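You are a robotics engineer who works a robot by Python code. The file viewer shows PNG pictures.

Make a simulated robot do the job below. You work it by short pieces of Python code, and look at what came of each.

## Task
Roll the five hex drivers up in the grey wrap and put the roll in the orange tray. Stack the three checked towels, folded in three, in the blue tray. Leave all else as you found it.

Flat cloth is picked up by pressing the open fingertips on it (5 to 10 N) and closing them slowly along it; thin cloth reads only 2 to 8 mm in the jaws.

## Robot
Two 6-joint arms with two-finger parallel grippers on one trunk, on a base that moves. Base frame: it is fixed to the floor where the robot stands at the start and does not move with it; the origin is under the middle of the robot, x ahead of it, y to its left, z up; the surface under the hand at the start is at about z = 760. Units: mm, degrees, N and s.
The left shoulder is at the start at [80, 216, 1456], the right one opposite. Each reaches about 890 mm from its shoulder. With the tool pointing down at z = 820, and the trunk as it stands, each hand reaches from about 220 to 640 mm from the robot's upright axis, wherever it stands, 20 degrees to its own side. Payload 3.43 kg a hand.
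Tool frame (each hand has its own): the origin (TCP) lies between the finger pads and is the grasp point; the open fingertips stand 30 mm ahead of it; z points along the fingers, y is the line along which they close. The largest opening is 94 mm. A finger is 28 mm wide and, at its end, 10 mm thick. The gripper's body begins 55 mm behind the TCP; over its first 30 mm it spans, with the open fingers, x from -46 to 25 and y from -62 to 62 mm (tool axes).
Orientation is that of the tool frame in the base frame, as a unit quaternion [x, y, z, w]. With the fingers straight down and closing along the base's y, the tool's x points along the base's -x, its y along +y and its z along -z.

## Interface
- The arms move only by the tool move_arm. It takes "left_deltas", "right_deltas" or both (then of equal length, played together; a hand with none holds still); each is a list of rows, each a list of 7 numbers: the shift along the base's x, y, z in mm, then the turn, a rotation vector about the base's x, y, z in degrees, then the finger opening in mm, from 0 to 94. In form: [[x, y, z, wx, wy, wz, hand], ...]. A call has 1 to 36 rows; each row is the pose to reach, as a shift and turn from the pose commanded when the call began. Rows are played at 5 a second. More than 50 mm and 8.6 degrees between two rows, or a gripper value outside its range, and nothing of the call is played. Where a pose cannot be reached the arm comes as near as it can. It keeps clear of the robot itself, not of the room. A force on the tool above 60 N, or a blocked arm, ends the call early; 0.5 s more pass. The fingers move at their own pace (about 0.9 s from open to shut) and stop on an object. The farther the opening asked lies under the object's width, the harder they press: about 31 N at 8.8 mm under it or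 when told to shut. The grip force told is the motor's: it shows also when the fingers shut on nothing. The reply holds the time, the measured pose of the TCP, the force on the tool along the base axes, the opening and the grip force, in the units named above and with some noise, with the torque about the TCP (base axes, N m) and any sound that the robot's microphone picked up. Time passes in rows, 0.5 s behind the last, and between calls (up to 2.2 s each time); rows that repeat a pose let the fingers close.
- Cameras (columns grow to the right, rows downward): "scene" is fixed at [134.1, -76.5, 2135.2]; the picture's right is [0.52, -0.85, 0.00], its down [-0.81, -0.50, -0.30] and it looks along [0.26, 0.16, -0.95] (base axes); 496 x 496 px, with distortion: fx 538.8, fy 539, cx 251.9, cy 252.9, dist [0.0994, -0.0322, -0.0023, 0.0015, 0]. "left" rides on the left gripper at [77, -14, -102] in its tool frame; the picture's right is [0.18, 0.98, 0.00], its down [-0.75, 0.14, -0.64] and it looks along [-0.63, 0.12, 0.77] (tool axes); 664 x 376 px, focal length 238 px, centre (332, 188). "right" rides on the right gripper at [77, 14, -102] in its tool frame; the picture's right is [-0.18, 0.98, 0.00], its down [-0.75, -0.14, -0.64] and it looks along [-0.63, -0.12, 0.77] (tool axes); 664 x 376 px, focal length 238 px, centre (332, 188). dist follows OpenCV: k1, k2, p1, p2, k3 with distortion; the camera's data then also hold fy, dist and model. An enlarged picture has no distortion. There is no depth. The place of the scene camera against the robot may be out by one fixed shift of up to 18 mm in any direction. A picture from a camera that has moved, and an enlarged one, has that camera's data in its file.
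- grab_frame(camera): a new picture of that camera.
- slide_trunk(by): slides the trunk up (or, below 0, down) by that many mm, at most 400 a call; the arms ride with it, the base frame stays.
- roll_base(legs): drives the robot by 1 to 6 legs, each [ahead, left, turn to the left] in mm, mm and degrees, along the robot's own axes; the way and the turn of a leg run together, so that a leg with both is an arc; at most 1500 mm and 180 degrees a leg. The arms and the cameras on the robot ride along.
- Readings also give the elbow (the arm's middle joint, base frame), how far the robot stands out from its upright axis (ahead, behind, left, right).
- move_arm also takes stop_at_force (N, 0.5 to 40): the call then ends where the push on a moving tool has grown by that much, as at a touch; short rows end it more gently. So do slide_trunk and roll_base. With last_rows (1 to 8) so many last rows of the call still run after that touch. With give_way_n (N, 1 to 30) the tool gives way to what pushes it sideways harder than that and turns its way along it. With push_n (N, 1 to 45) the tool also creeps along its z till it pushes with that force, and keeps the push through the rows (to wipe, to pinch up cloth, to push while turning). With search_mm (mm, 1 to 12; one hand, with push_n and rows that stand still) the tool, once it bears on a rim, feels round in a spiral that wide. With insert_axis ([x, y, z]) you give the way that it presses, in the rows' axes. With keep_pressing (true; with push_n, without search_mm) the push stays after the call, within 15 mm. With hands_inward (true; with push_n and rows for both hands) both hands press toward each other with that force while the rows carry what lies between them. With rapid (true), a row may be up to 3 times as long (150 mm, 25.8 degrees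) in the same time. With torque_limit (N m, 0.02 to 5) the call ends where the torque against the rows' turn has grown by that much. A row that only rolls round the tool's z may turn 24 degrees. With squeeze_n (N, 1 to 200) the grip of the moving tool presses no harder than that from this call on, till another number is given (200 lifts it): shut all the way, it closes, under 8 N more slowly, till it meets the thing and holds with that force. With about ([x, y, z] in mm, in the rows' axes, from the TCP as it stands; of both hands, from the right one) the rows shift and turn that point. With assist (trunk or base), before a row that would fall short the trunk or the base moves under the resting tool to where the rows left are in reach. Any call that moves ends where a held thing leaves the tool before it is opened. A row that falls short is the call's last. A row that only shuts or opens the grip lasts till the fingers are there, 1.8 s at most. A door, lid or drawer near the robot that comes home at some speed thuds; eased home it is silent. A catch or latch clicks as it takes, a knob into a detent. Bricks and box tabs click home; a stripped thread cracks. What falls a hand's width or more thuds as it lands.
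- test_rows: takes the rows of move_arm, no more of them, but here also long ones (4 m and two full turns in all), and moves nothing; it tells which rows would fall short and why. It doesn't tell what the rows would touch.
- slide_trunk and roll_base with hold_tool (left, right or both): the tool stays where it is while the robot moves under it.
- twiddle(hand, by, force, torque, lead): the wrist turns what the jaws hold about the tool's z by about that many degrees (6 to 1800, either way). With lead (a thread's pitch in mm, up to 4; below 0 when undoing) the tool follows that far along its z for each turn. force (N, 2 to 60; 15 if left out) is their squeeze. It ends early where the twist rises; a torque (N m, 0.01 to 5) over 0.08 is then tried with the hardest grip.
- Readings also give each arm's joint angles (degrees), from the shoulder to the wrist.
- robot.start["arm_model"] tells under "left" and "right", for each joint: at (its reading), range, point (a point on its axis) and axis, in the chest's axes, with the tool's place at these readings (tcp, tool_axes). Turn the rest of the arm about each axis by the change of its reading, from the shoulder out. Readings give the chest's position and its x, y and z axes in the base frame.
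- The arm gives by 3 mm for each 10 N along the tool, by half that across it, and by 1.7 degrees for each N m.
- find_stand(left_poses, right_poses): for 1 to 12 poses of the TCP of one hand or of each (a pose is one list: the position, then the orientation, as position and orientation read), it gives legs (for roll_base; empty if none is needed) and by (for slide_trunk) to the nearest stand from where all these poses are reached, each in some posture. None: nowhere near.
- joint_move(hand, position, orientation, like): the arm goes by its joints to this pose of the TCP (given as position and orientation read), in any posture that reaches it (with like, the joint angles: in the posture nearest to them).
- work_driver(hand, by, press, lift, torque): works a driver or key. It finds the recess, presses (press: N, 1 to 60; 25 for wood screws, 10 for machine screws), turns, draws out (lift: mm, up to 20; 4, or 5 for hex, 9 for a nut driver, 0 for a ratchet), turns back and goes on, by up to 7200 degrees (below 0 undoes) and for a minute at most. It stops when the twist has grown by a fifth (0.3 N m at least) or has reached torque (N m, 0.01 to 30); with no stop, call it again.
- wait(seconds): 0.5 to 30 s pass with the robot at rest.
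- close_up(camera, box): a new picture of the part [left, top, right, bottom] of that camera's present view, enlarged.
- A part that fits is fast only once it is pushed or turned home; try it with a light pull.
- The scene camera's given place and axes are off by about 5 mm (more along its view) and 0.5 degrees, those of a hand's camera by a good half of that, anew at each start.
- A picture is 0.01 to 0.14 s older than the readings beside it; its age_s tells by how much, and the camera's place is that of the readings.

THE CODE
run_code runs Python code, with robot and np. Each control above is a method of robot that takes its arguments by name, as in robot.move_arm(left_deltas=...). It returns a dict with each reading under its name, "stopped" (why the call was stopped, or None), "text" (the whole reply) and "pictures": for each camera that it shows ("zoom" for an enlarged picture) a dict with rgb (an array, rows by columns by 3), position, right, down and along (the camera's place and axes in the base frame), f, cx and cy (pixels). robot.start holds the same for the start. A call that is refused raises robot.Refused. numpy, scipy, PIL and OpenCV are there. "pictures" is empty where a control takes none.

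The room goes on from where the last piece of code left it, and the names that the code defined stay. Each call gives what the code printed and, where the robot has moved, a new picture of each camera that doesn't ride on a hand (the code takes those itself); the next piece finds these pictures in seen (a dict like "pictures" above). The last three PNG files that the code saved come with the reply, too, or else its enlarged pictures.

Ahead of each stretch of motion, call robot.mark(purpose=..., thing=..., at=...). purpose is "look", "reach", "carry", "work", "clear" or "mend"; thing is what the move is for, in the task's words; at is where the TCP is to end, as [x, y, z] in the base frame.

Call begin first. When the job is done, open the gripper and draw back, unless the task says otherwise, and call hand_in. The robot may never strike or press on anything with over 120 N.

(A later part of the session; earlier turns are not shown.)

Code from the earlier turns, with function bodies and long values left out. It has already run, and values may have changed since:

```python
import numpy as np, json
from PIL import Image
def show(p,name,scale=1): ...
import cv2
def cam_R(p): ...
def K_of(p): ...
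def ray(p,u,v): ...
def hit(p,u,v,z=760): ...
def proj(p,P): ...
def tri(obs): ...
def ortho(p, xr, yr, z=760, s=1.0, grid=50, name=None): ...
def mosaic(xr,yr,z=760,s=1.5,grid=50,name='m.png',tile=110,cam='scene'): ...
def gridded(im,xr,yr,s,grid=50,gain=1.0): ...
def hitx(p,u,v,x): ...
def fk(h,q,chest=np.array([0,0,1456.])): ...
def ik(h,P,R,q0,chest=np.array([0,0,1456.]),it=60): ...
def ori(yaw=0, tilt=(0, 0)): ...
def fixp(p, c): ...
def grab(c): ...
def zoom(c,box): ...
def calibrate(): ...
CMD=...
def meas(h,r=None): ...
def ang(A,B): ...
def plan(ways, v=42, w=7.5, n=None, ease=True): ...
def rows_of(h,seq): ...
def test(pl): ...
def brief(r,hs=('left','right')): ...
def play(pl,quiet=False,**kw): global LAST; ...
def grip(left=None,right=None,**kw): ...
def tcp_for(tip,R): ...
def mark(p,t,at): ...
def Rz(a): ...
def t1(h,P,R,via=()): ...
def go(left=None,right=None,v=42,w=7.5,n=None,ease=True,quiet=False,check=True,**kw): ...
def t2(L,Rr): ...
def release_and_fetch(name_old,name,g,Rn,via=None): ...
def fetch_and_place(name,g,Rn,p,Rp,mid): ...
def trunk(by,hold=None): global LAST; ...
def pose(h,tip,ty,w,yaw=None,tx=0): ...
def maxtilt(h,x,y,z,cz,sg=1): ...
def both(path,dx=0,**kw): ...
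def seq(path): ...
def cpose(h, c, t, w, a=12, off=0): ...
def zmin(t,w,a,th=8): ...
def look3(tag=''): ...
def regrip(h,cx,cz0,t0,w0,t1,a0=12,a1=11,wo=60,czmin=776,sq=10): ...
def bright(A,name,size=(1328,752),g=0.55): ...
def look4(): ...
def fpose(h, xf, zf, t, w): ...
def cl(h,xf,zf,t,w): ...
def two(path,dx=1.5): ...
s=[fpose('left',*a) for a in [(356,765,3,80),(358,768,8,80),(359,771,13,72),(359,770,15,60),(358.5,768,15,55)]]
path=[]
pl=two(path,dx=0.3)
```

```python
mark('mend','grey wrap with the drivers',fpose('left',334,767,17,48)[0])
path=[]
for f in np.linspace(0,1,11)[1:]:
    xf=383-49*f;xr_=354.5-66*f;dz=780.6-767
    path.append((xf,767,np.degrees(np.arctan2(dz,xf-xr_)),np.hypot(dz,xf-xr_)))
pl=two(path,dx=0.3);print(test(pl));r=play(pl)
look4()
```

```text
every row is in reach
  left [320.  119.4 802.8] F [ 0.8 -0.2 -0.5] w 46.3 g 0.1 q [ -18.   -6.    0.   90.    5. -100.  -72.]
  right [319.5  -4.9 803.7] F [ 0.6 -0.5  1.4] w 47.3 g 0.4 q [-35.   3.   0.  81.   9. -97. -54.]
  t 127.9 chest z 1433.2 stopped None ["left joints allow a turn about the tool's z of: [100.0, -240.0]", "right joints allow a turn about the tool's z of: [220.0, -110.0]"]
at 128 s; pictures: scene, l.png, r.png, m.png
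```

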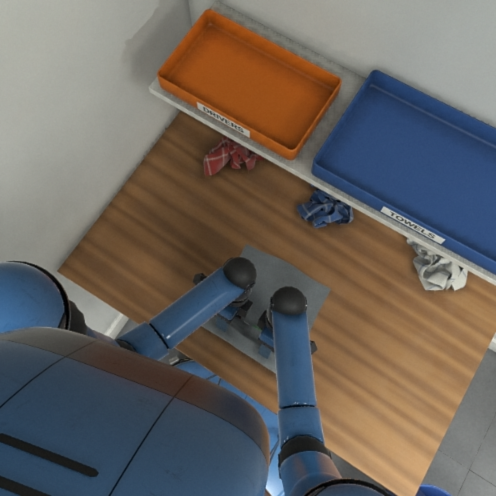

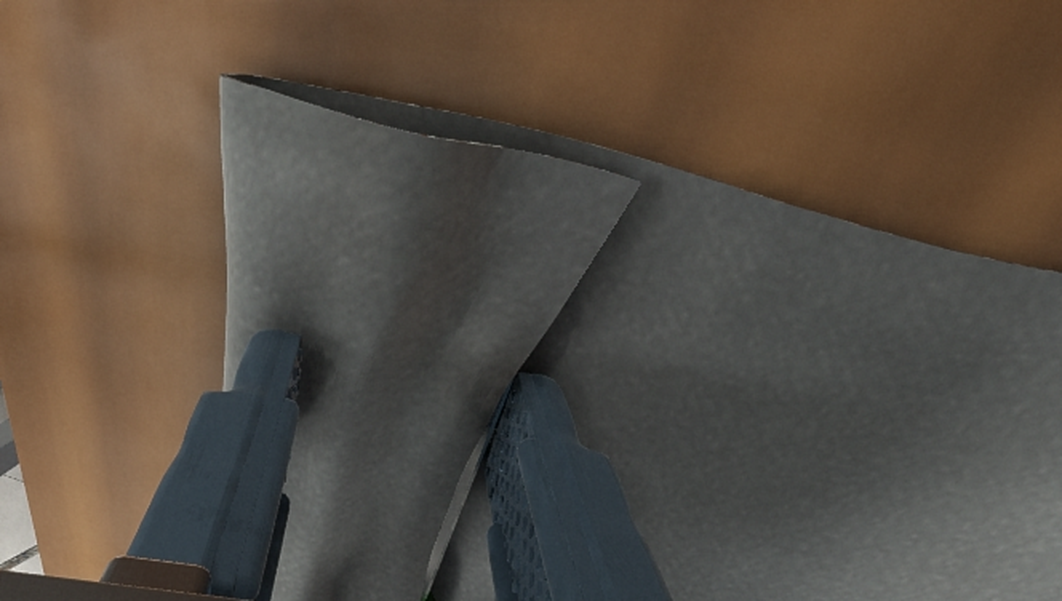

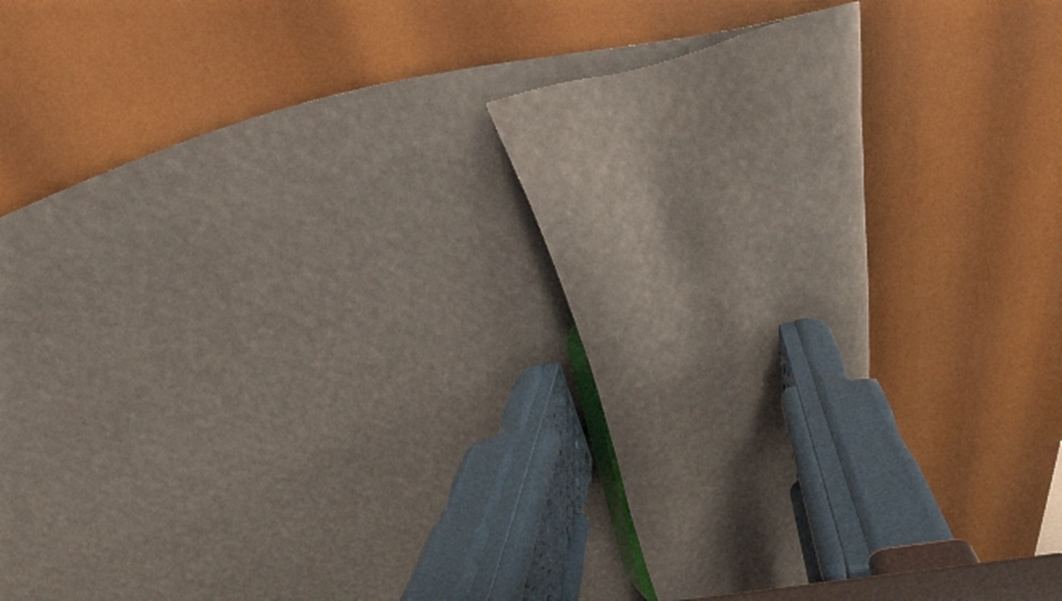

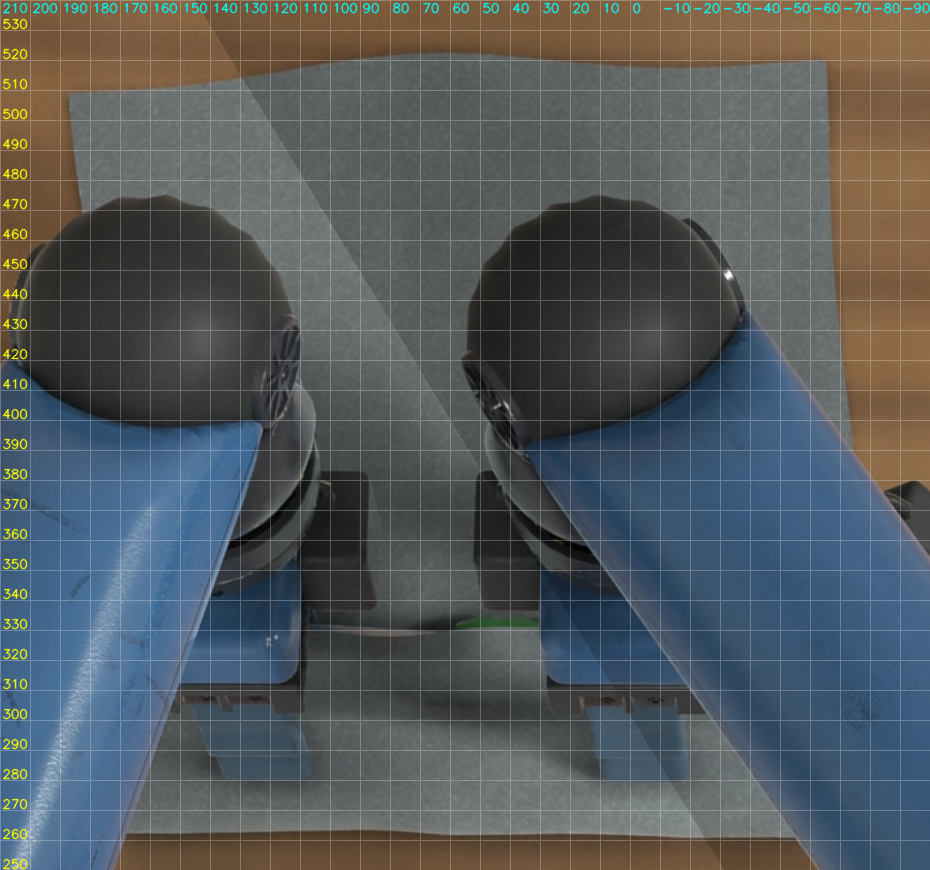

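```python
YL,YR=135,-10
mark('reach','grey wrap',(493,YL,792))
Lp=[(CMD['left'][0]+[6,0,24],CMD['left'][1],50),pose('left',(440,130,795),4,36),pose('left',(492,YL,778),0,30),pose('left',(492,YL,763.5),0,30)]
Rp=[(CMD['right'][0]+[6,0,24],CMD['right'][1],50),pose('right',(444,-8,795),4,36),pose('right',(497,YR,778),0,30),pose('right',(497,YR,763.5),0,30)]
go(left=Lp,right=Rp,v=[16,40,30,10],quiet=True)
mark('work','grey wrap',(478,YL,791))
pl={}
for h in('left','right'):
    P,R,_=CMD[h]
    ws=[30]*5+[25,20,15,10,0,0,0]
    pl[h]=[(P-[min(14,(30-w)/2),0,0],R,w) for w in ws]
r=play(pl,push_n=7)
A=zoom('left',[200,0,520,240]);B=zoom('right',[140,0,460,240]);Image.fromarray(np.hstack([A['rgb'],B['rgb']]).astype(np.uint8)).save('lr.png')
```

```text
left [479.4 134.4 791.8] F [ 3.3 -0.3  5.7] w 2.3 g 10.6 q [-11.  10.   0.  71.   0. -81. -78.]
  right [484.8 -10.  791.3] F [ 1.2 -1.4  7.6] w 2.6 g 6.7 q [-27.  19.   0.  59.   0. -77. -63.]
  t 133.2 chest z 1433.1 stopped None ["left joints allow a turn about the tool's z of: [90.0, -250.0]", "right joints allow a turn about the tool's z of: [230.0, -110.0]"]
at 133 s; pictures: scene, lr.png
```

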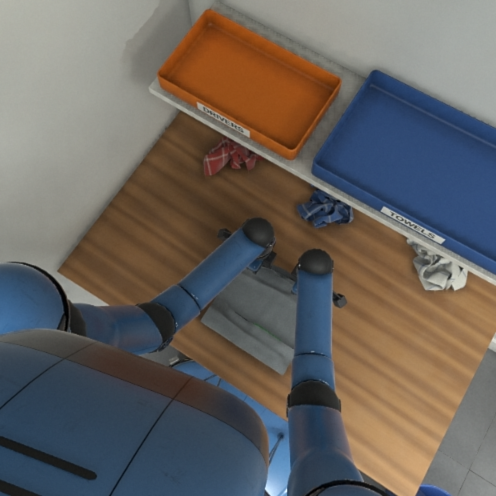

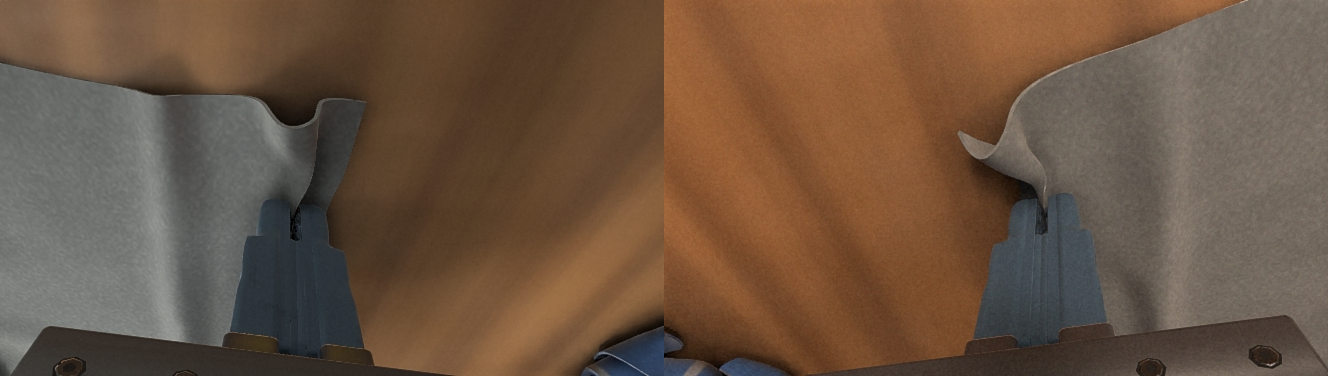

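```python
mark('work','grey wrap',(516,YL,800))
r=go(left=[pose('left',(481,YL,768),0,0),pose('left',(515,YL,770),0,0)],right=[pose('right',(486,YR,768),0,0),pose('right',(520,YR,770),0,0)],v=[6,9],quiet=True)
mosaic((250,540),(-100,210),772,3,10,'m.png',tile=100)
```

```text
at 135 s; pictures: scene, m.png
```

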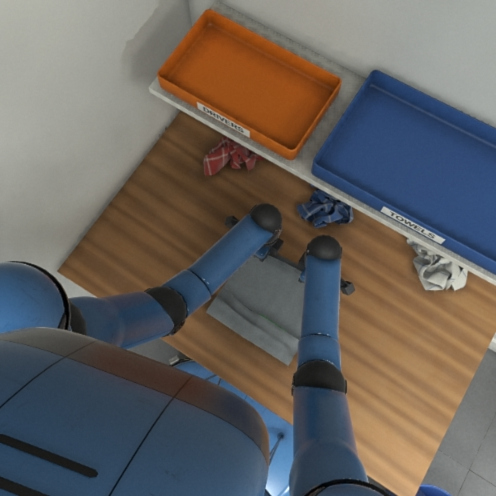

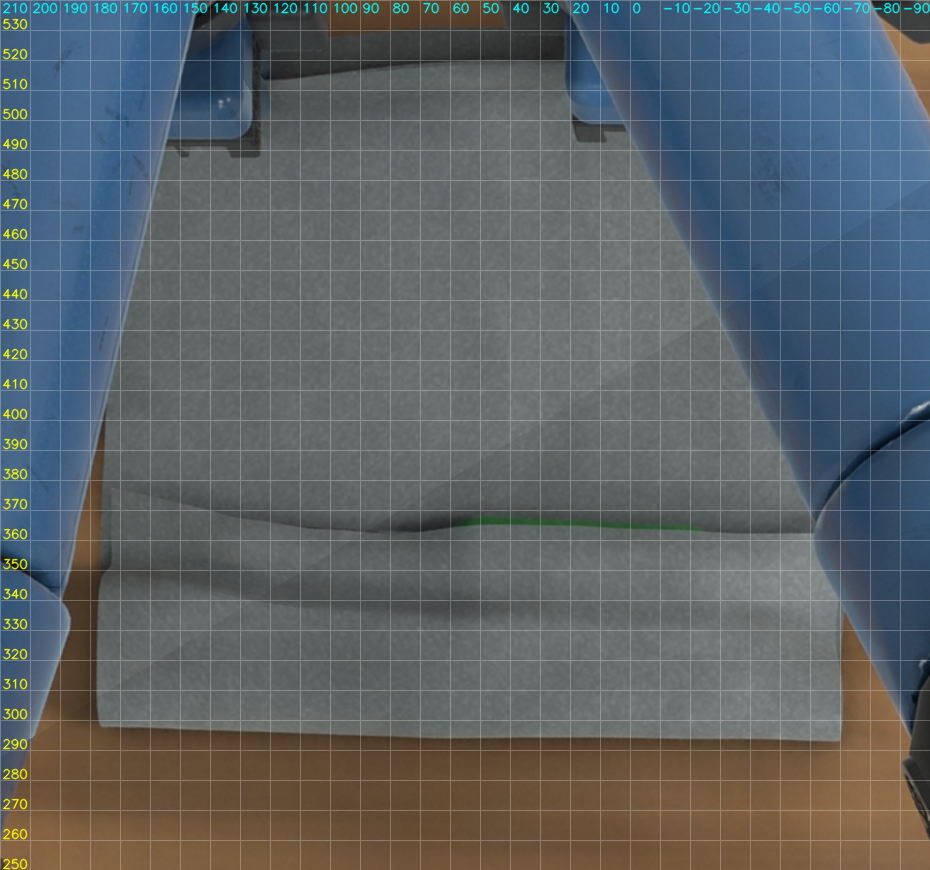

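```python
def arc(L,th,cx=358,cz=771.5,r=10.5):
    t=np.radians(th);f=L-r*t
    return cx+r*np.sin(t)+f*np.cos(t),cz-r*np.cos(t)+f*np.sin(t)
ways={'left':[],'right':[]}
for th,dl,ti,dy in [(20,-3,-3,0),(45,-5,-10,-1),(70,-6,-16,-3),(95,-6,-16,-5),(120,-4,-12,-6),(145,-1,-6,-7),(163,2,0,-7),(174,3,0,-7)]:
    for h,L,Y in(('left',157,135),('right',162,-10)):
        x,z=arc(L+dl,th);ways[h].append(pose(h,(x,Y+dy,z),ti,0))
print([w[0].round() for w in ways['left']])
mark('work','grey wrap',ways['left'][-1][0])
r=go(**ways,v=[24,28,28,28,28,24,16,9])
A=zoom('left',[170,0,590,260]);B=zoom('right',[100,0,520,260]);show(A,'l.png',1.5);show(B,'r.png',1.5)
mosaic((200,420),(-100,210),775,3,10,'m.png',tile=100)
```

```text
[array([501., 135., 843.]), array([462., 134., 895.]), array([407., 132., 927.]), array([349., 130., 934.]), array([295., 129., 920.]), array([255., 128., 884.]), array([238., 128., 849.]), array([232., 128., 825.])]
  left [230.5 128.4 821.4] F [-0.2  1.1 -0.2] w 2.3 g 10.3 q [-30. -28.   0. 112.  -0. -84. -60.]
  right [225.4 -17.6 822.5] F [ 0.1 -2.4  0.3] w 2.3 g 6.4 q [-54. -17.   0. 105.  -0. -88. -36.]
  t 139.3 chest z 1433.2 stopped None ["left joints allow a turn about the tool's z of: [110.0, -230.0]", "right joints allow a turn about the tool's z of: [200.0, -130.0]"]
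at 139 s; pictures: scene, l.png, r.png, m.png
```

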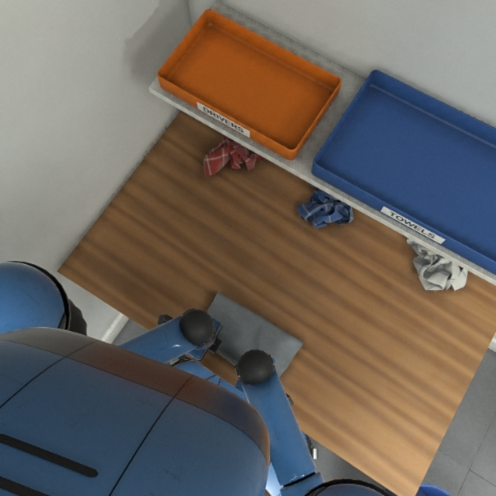

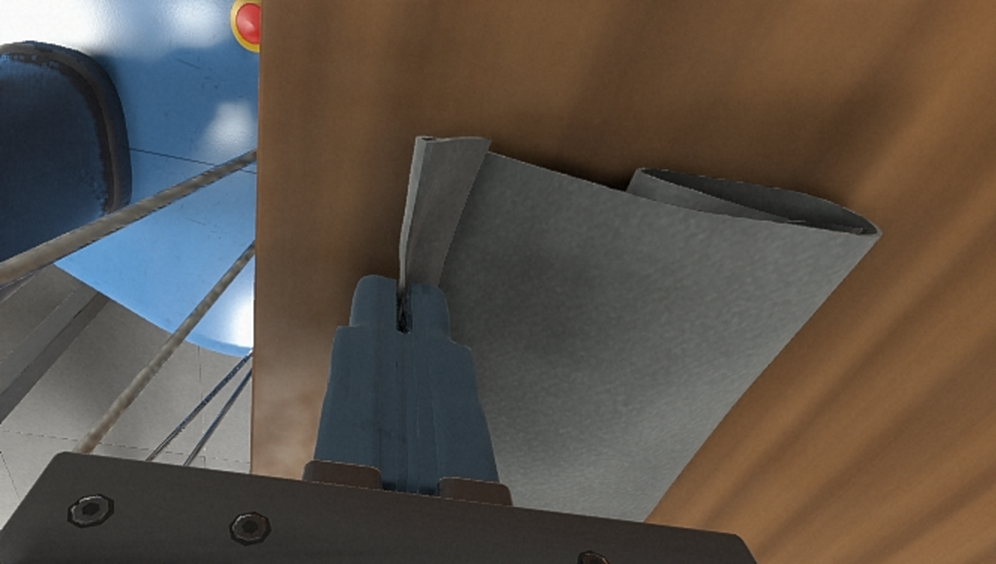

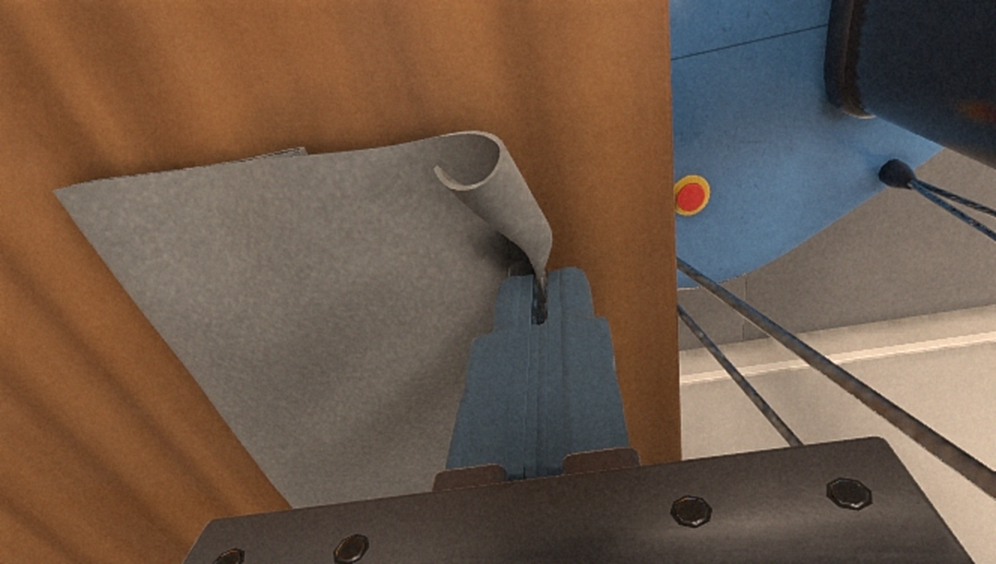

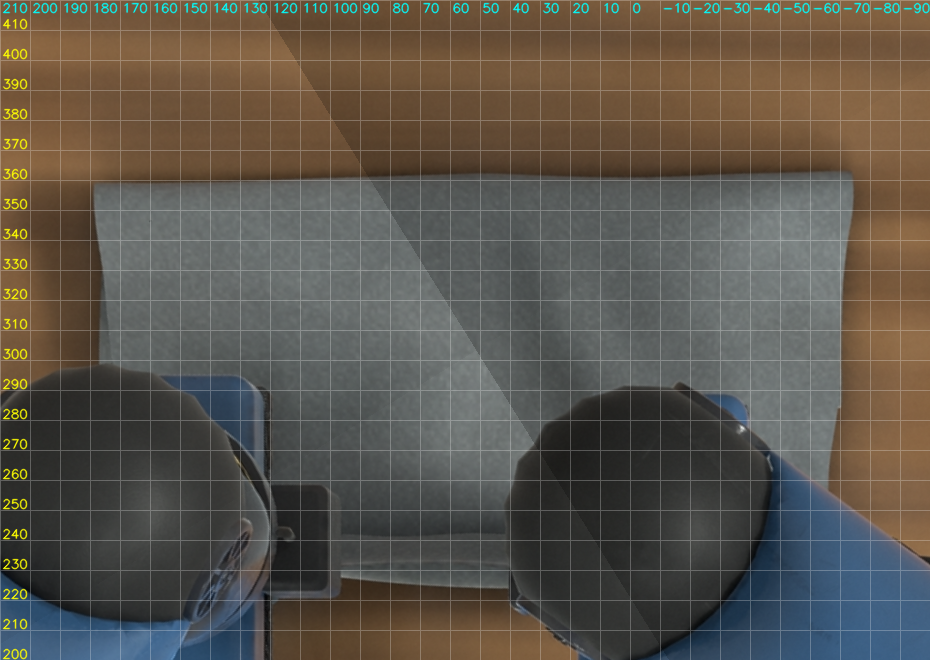

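```python
YL,YR=128,-17
mark('clear','grey wrap',(205,YL,795))
path=[(234,783,0,0),(238,772,0,0),(240,766,0,0),(240,766,0,16),(240,766,0,16),(236,765,0,16),(228,764.6,0,16),(219,764.6,0,16),(211,764.6,0,16),(207,772,0,16),(212,790,0,16)]
pl={'left':[cl('left',x+2.5,z,t,w) for x,z,t,w in path],'right':[cl('right',x-2.5,z,t,w) for x,z,t,w in path]}
print(test(pl));assert 'every row' in test(pl)
play(pl,quiet=True)
YL,YR=119.5,-4.5
mark('work','roll',(294,YL,812))
go(left=[pose('left',(255,123,802),0,16),pose('left',(282,YL,795),0,16)],right=[pose('right',(255,-9,802),0,16),pose('right',(282,YR,795),0,16)],v=22)
A=grab('left');B=grab('right');show(A,'l.png',1.5);show(B,'r.png',1.5)
mosaic((180,400),(-100,210),775,3,10,'m.png',tile=100)
```

```text
every row is in reach
  left [281.  120.4 821.9] F [-0.8  1.  -0.5] w 16.2 g 0.1 q [-25. -21.   0. 108.   0. -87. -64.]
  right [280.9  -4.8 821.4] F [ 0.  -2.3  1.2] w 16.4 g 0.0 q [-46. -10.   0.  99.  -0. -89. -43.]
  t 143.5 chest z 1433.2 stopped None ["left joints allow a turn about the tool's z of: [100.0, -230.0]", "right joints allow a turn about the tool's z of: [210.0, -120.0]"]
at 143 s; pictures: scene, l.png, r.png, m.png
```

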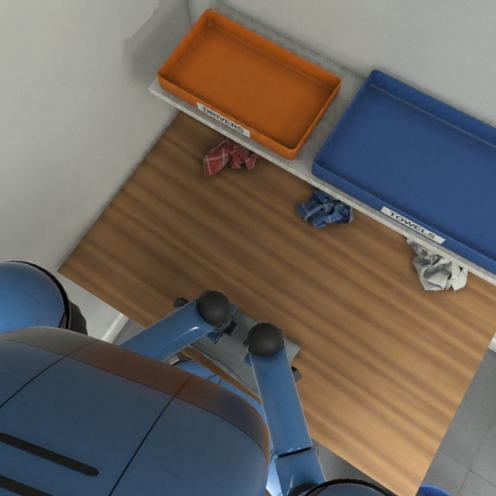

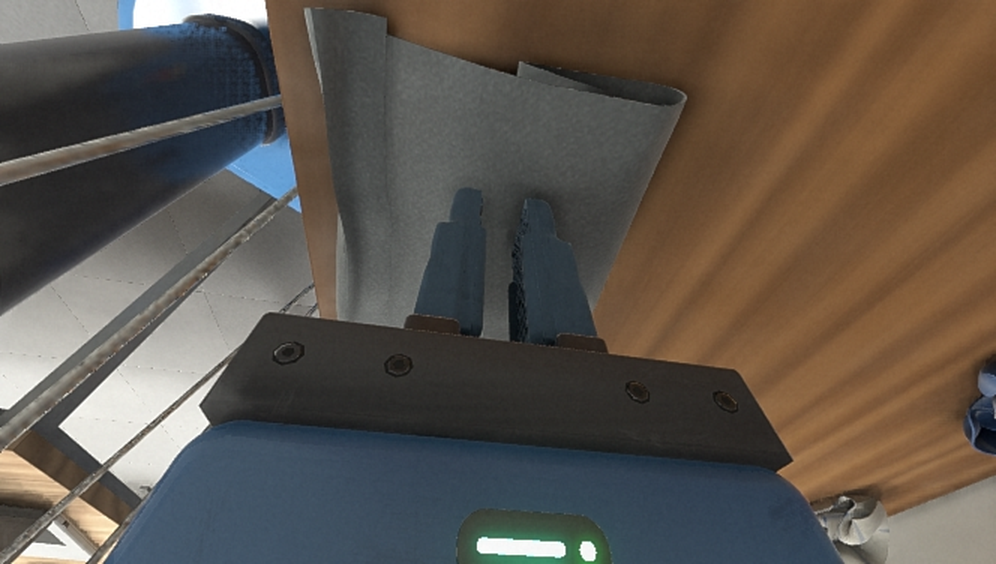

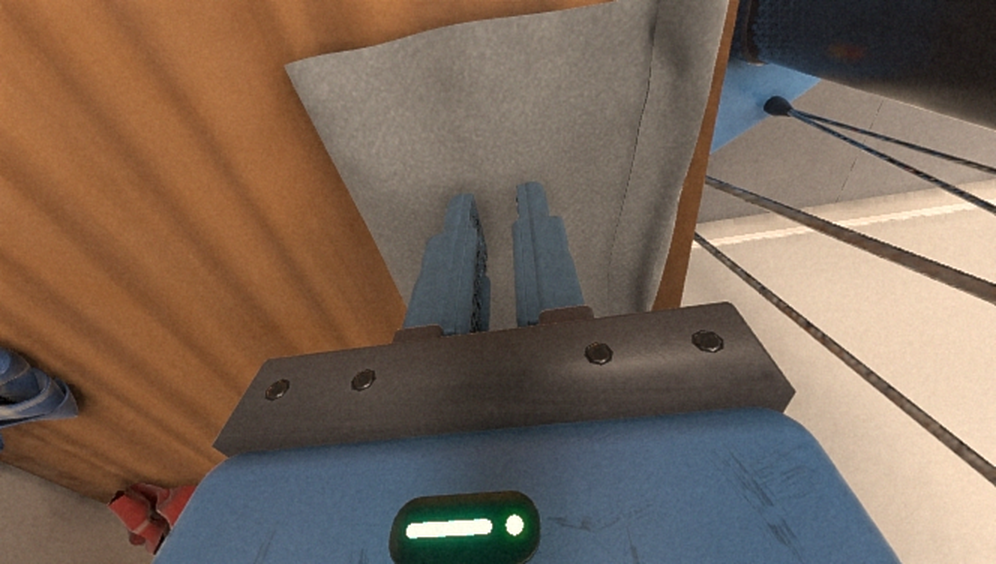

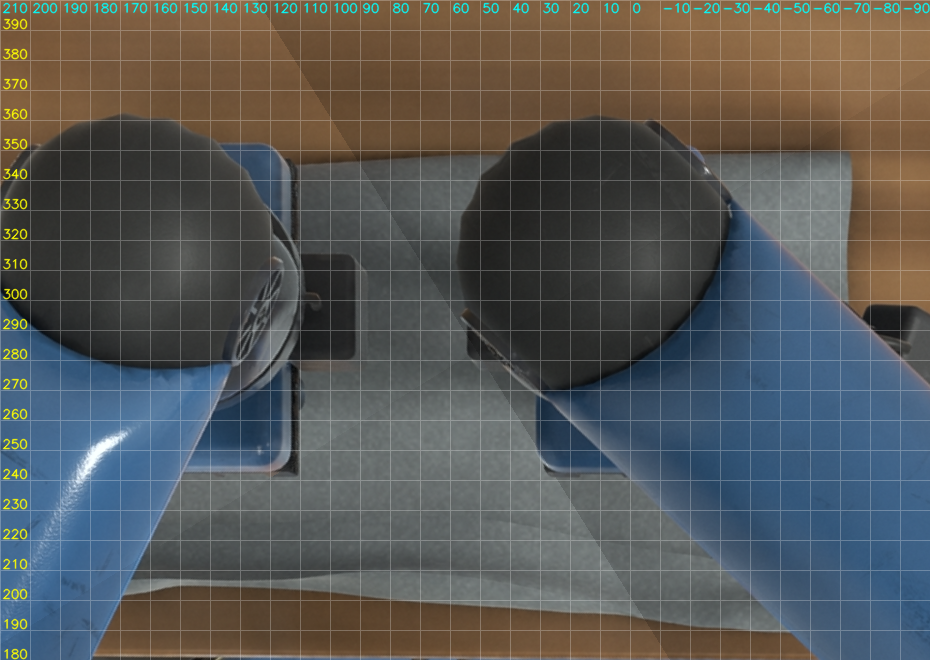

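```python
def sync(hs=('left','right')):
    for h in hs:
        P,R=meas(h);d=P-CMD[h][0]
        if np.linalg.norm(d)>1.3: print('  sync',h,d);CMD[h][0]=P
sync()
mark('work','roll',(372,YL,812))
xs=[(280,787),(280,782.3)]+[(x,782) for x in (284,292,302,313,324,335,346,357,366,372)]
pl={h:[pose(h,(x,Y,z),0,16) for x,z in xs] for h,Y in(('left',YL),('right',YR))}
print(test(pl));r=play(pl)
A=grab('left');B=grab('right');show(A,'l.png',1.5);show(B,'r.png',1.5)
mosaic((220,440),(-100,210),775,3,10,'m.png',tile=100)
```

```text
sync left [-1.   0.9 -3.1]
  sync right [-1.1 -0.3 -3.6]
every row is in reach
  left [372.1 119.3 811.9] F [ 0.3 -0.1  0. ] w 16.2 g 0.5 q [-18.  -7.   0.  94.   0. -87. -72.]
  right [371.7  -5.  812.4] F [ 0.2 -1.9 -0.3] w 16.4 g 0.0 q [-36.   1.   0.  86.  -0. -87. -54.]
  t 146.3 chest z 1433.1 stopped None ["left joints allow a turn about the tool's z of: [100.0, -240.0]", "right joints allow a turn about the tool's z of: [220.0, -110.0]"]
at 146 s; pictures: scene, l.png, r.png, m.png
```

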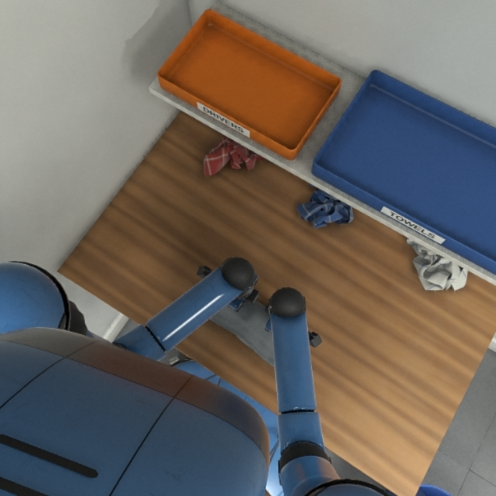

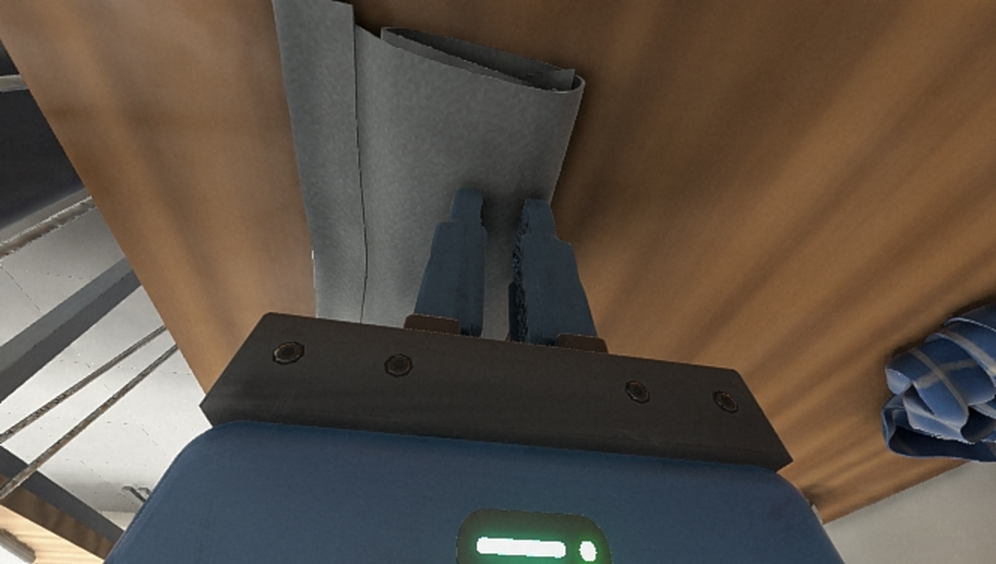

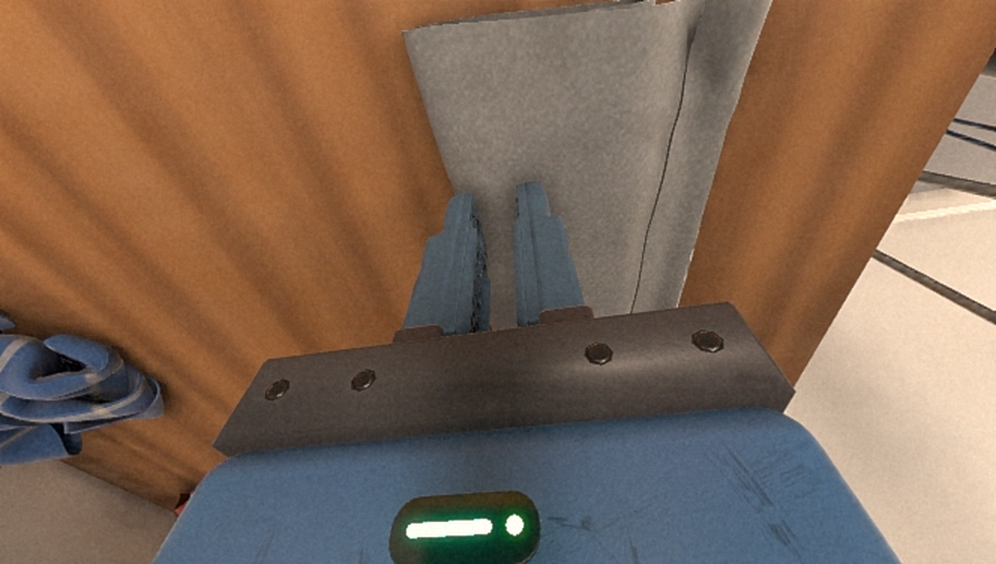

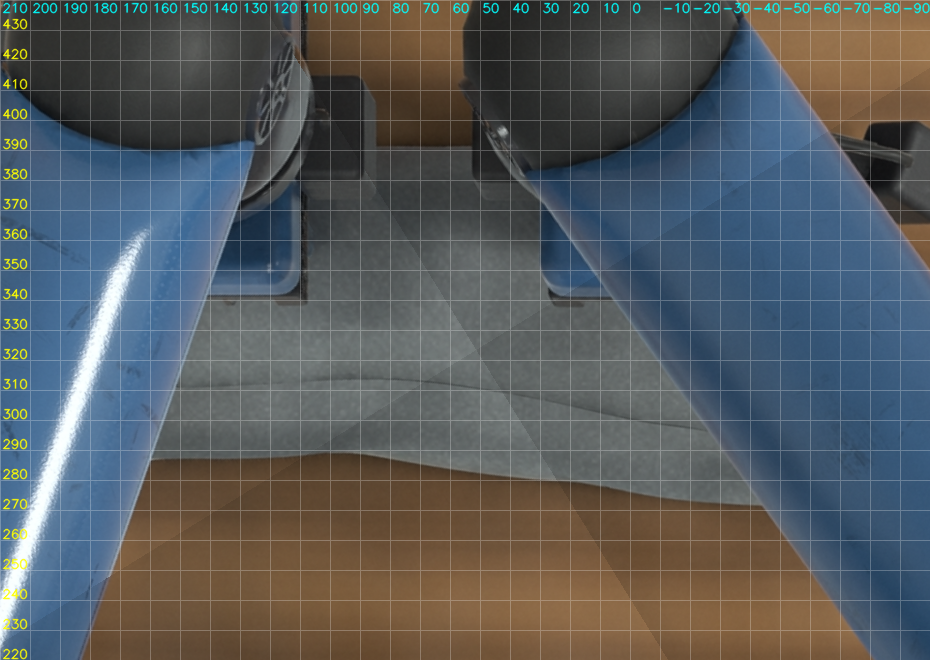

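```python
def spose(h,x,yf,zf,t,w,yaw=0):
    s=1 if h=='left' else -1;tr=np.radians(t);ww=max(w,3)
    R=ori(yaw,(-s*t,0))
    return (tcp_for((x,yf-s*ww/2*np.cos(tr),zf+ww/2*np.sin(tr)),R),R,w)
mark('reach','roll',spose('left',353,196,772,40,36)[0])
L=[(CMD['left'][0]+[0,3,20],CMD['left'][1],18),spose('left',360,185,800,20,30,-45),spose('left',354,200,786,38,36,-5),spose('left',353,198,774,40,36)]
Rr_=[(CMD['right'][0]+[0,-3,20],CMD['right'][1],18),spose('right',360,-75,800,20,30,45),spose('right',354,-92,786,38,36,5),spose('right',353,-92,774,40,36)]
r=go(left=L,right=Rr_,v=[16,30,30,12])
A=grab('left');B=grab('right');show(A,'l.png',1.8);show(B,'r.png',1.8)
mosaic((250,420),(-100,210),775,4,10,'m.png',tile=80)
```

```text
left [352.8 203.5 808. ] F [1.1 0.7 0.2] w 34.3 g 0.0 q [ 24.  -7.   0.  84.  36. -95. -26.]
  right [352.6 -97.6 808.9] F [ 0.  -0.3  1.5] w 34.5 g 0.1 q [  3. -10.   0.  88.  40. -82. -10.]
  t 150.0 chest z 1433.2 stopped None ["left joints allow a turn about the tool's z of: [140.0, -190.0]", "right joints allow a turn about the tool's z of: [180.0, -160.0]"]
at 150 s; pictures: scene, l.png, r.png, m.png
```

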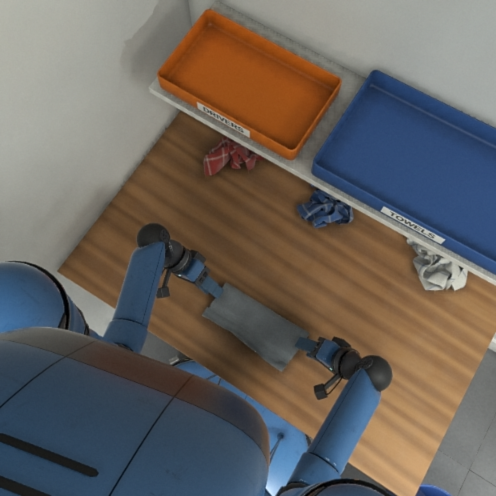

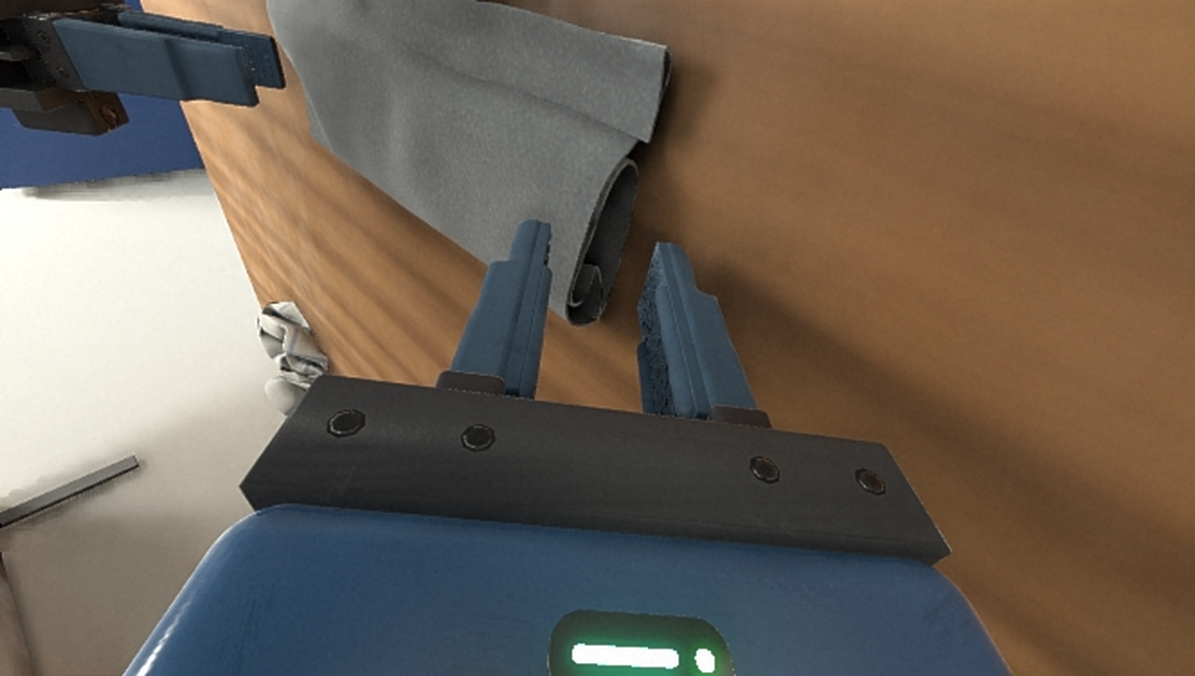

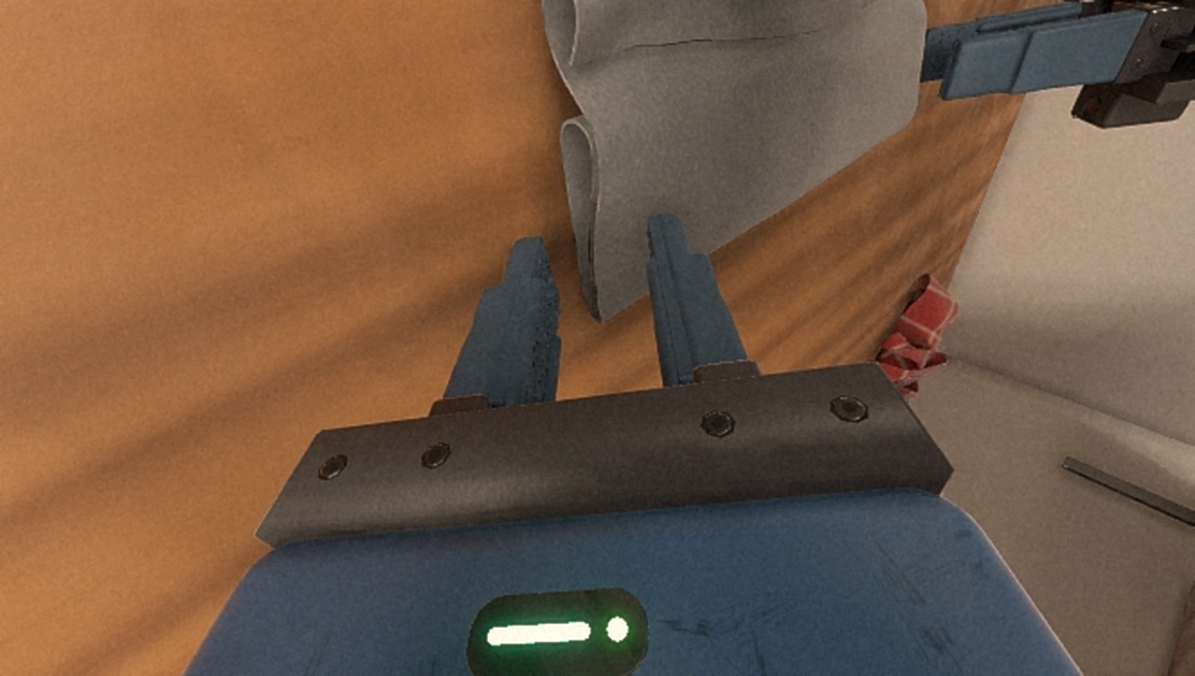

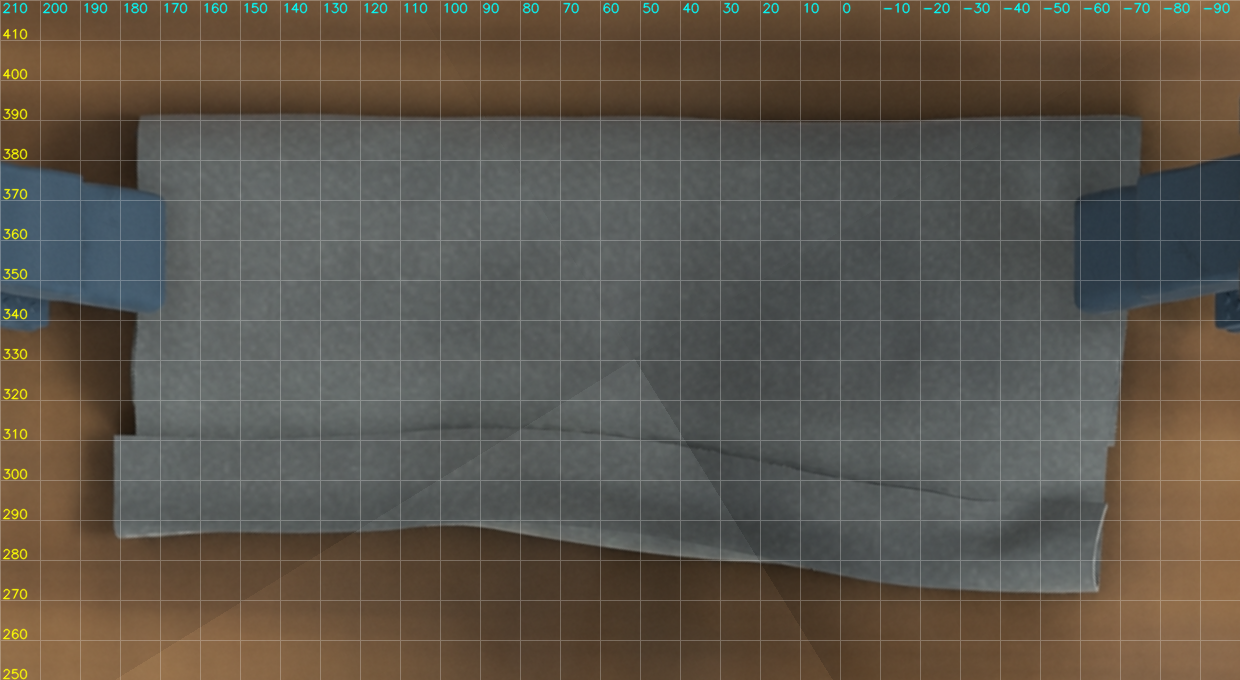

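```python
def vplane(p,y,xr,zr,s=10,name=None):
    W=int((xr[1]-xr[0])*s);H=int((zr[1]-zr[0])*s);jj,ii=np.meshgrid(np.arange(W),np.arange(H))
    X=xr[0]+jj/s;Z=zr[1]-ii/s;Y=np.interp(X,xr,y)
    uv=proj(p,np.stack([X.ravel(),Y.ravel(),Z.ravel()],1)).astype(np.float32)
    im=cv2.remap(np.ascontiguousarray(p['rgb']).astype(np.uint8),uv[:,0].reshape(H,W),uv[:,1].reshape(H,W),cv2.INTER_CUBIC)
    im=np.clip((im/255.)**.7*255,0,255).astype(np.uint8)
    for z in range(zr[0],zr[1],5):
        i=int((zr[1]-z)*s);cv2.line(im,(0,i),(W,i),(200,200,200),1);cv2.putText(im,str(z),(2,i-2),0,.45,(255,255,0),1)
    for x in range(xr[0],xr[1],10):
        j=int((x-xr[0])*s);cv2.putText(im,str(x),(j,12),0,.45,(0,255,255),1)
    return im
A=zoom('left',[250,50,420,200]);B=zoom('right',[250,40,420,200])
Image.fromarray(np.vstack([vplane(A,(177,176),(300,400),(750,795)),vplane(B,(-67.5,-75.5),(300,400),(750,795))])).save('m.png')
for n,p,u,v in(('bracket R end',grab('left'),135/1.8,461/1.8),('bracket L end',grab('right'),1065/1.8,464/1.8)):
    print(n,hitx(p,u,v,866))
```

```text
bracket R end [ 866.  -348.6  972.3]
bracket L end [866.  443.6 971.1]
at 150 s; pictures: m.png
```

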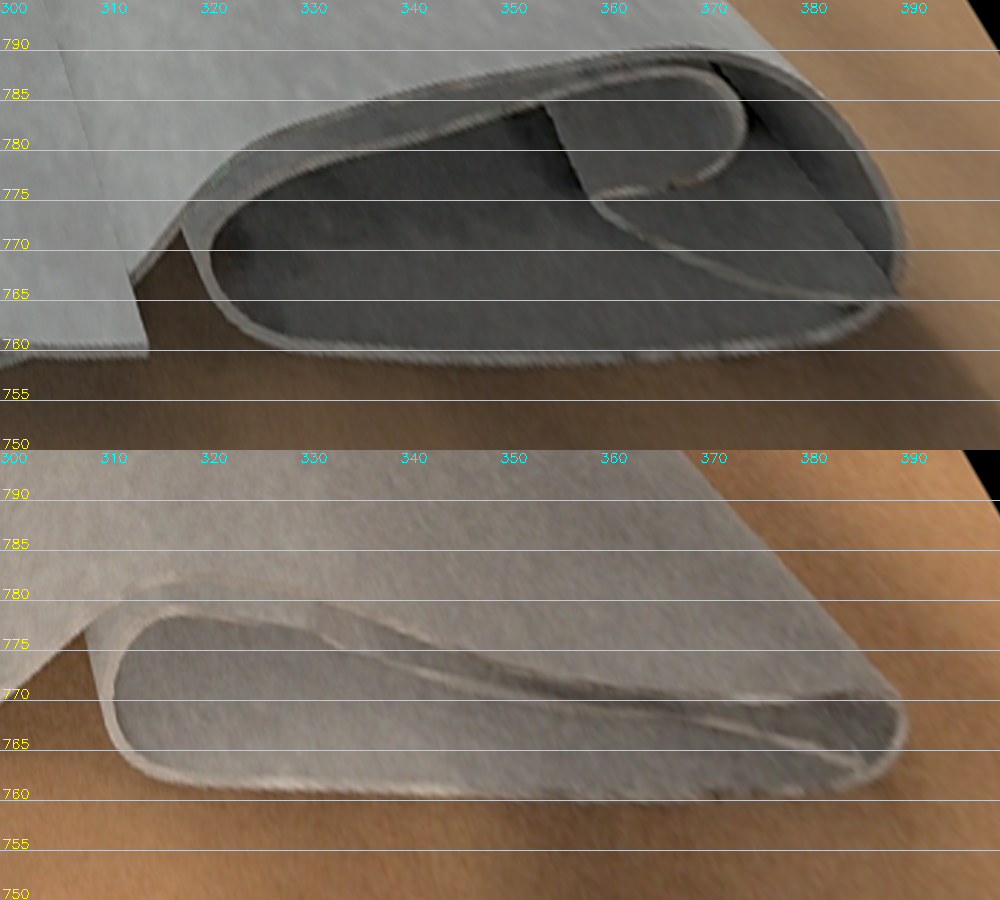

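```python
mark('reach','roll',spose('left',335,163,783,38,0)[0])
L=[(343,192,771,38,36),(336,186,769,38,36),(335,178,769,38,36),(335,172,769,38,36),(335,167,774,38,36),(335,164,779,38,34),(335,163,783,38,30),(335,163,783,38,20),(335,163,783,38,10),(335,163,783,38,0),(335,163,783,38,0),(335,163,783,38,0)]
Rr_=[(340,-85,771,38,36),(330,-78,768.5,38,36),(329,-70,768.3,38,36),(329,-63,768.5,38,36),(329,-58,773,38,36),(329,-55,778,38,34),(329,-54,782,38,30),(329,-54,782,38,20),(329,-54,782,38,10),(329,-54,782,38,0),(329,-54,782,38,0),(329,-54,782,38,0)]
pl={'left':[spose('left',*a) for a in L[:7]],'right':[spose('right',*a) for a in Rr_[:7]]}
print(test(pl));play(pl,quiet=True)
A=zoom('left',[250,40,420,200]);B=zoom('right',[250,40,420,200]);show(A,'l.png',1.5);show(B,'r.png',1.5)
```

```text
every row is in reach
at 152 s; pictures: scene, l.png, r.png
```

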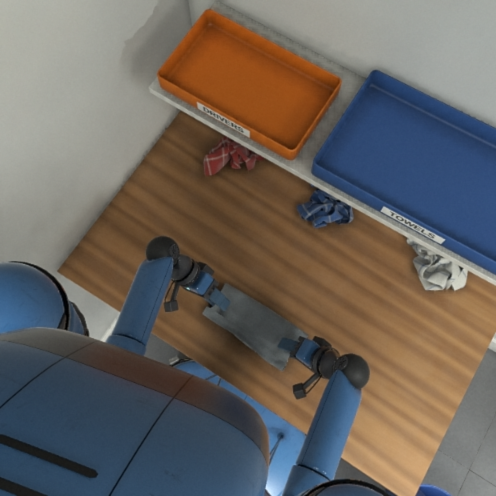

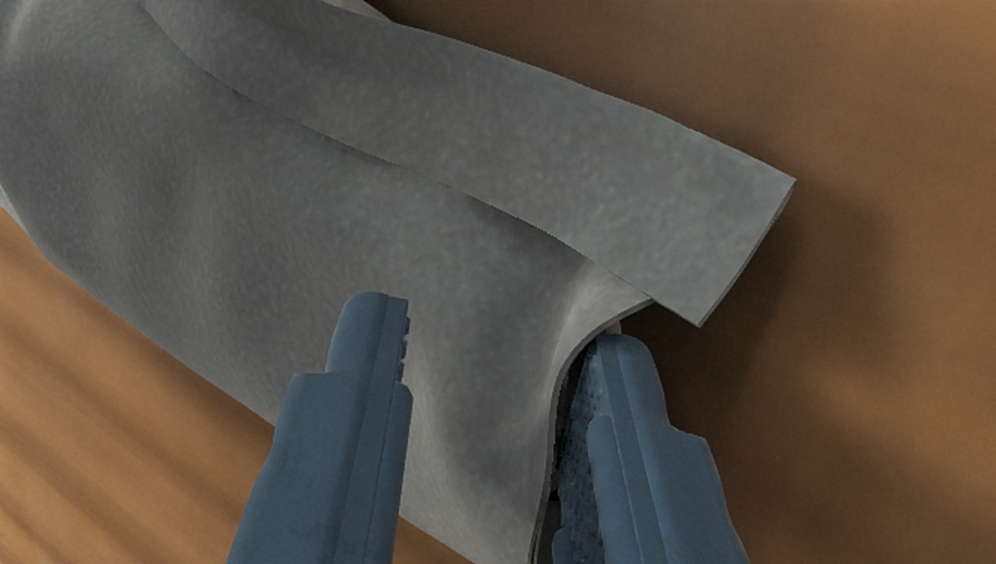

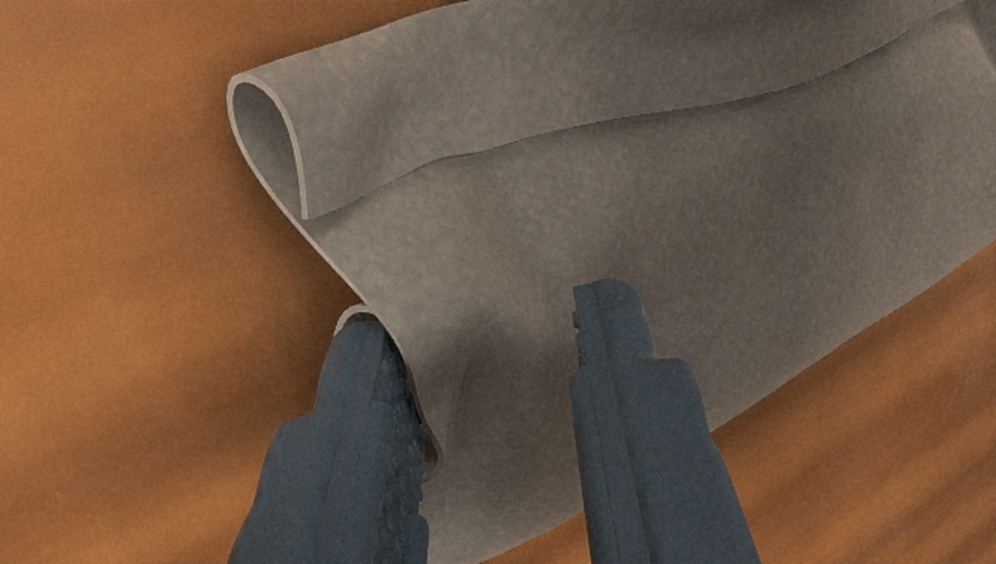

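```python
A=zoom('left',[320,105,400,200]);B=zoom('right',[270,105,350,200]);bright(A,'l.png',(1162,658),.7);bright(B,'r.png',(1162,658),.7)
mosaic((260,400),(-100,210),786,4,10,'m.png',tile=70)
for h,p in(('left',A),('right',B)):
    P,R=meas(h);s=1 if h=='left' else -1
    fw=R[:,1]*np.sign(R[1,1])*s
    for d in(0,5,10,15):
        c=P+(30-d)*R[:,2]+15*fw;print(h,d,(proj(p,[c+[-14,0,0],c+[14,0,0]])*1.75).round().tolist())
```

```text
left 0 [[589.0, 200.0], [515.0, 458.0]]
left 5 [[595.0, 228.0], [518.0, 488.0]]
left 10 [[601.0, 257.0], [521.0, 521.0]]
left 15 [[607.0, 288.0], [525.0, 555.0]]
right 0 [[550.0, 172.0], [625.0, 434.0]]
right 5 [[545.0, 199.0], [622.0, 465.0]]
right 10 [[539.0, 228.0], [619.0, 497.0]]
right 15 [[533.0, 259.0], [616.0, 531.0]]
at 152 s; pictures: l.png, r.png, m.png
```

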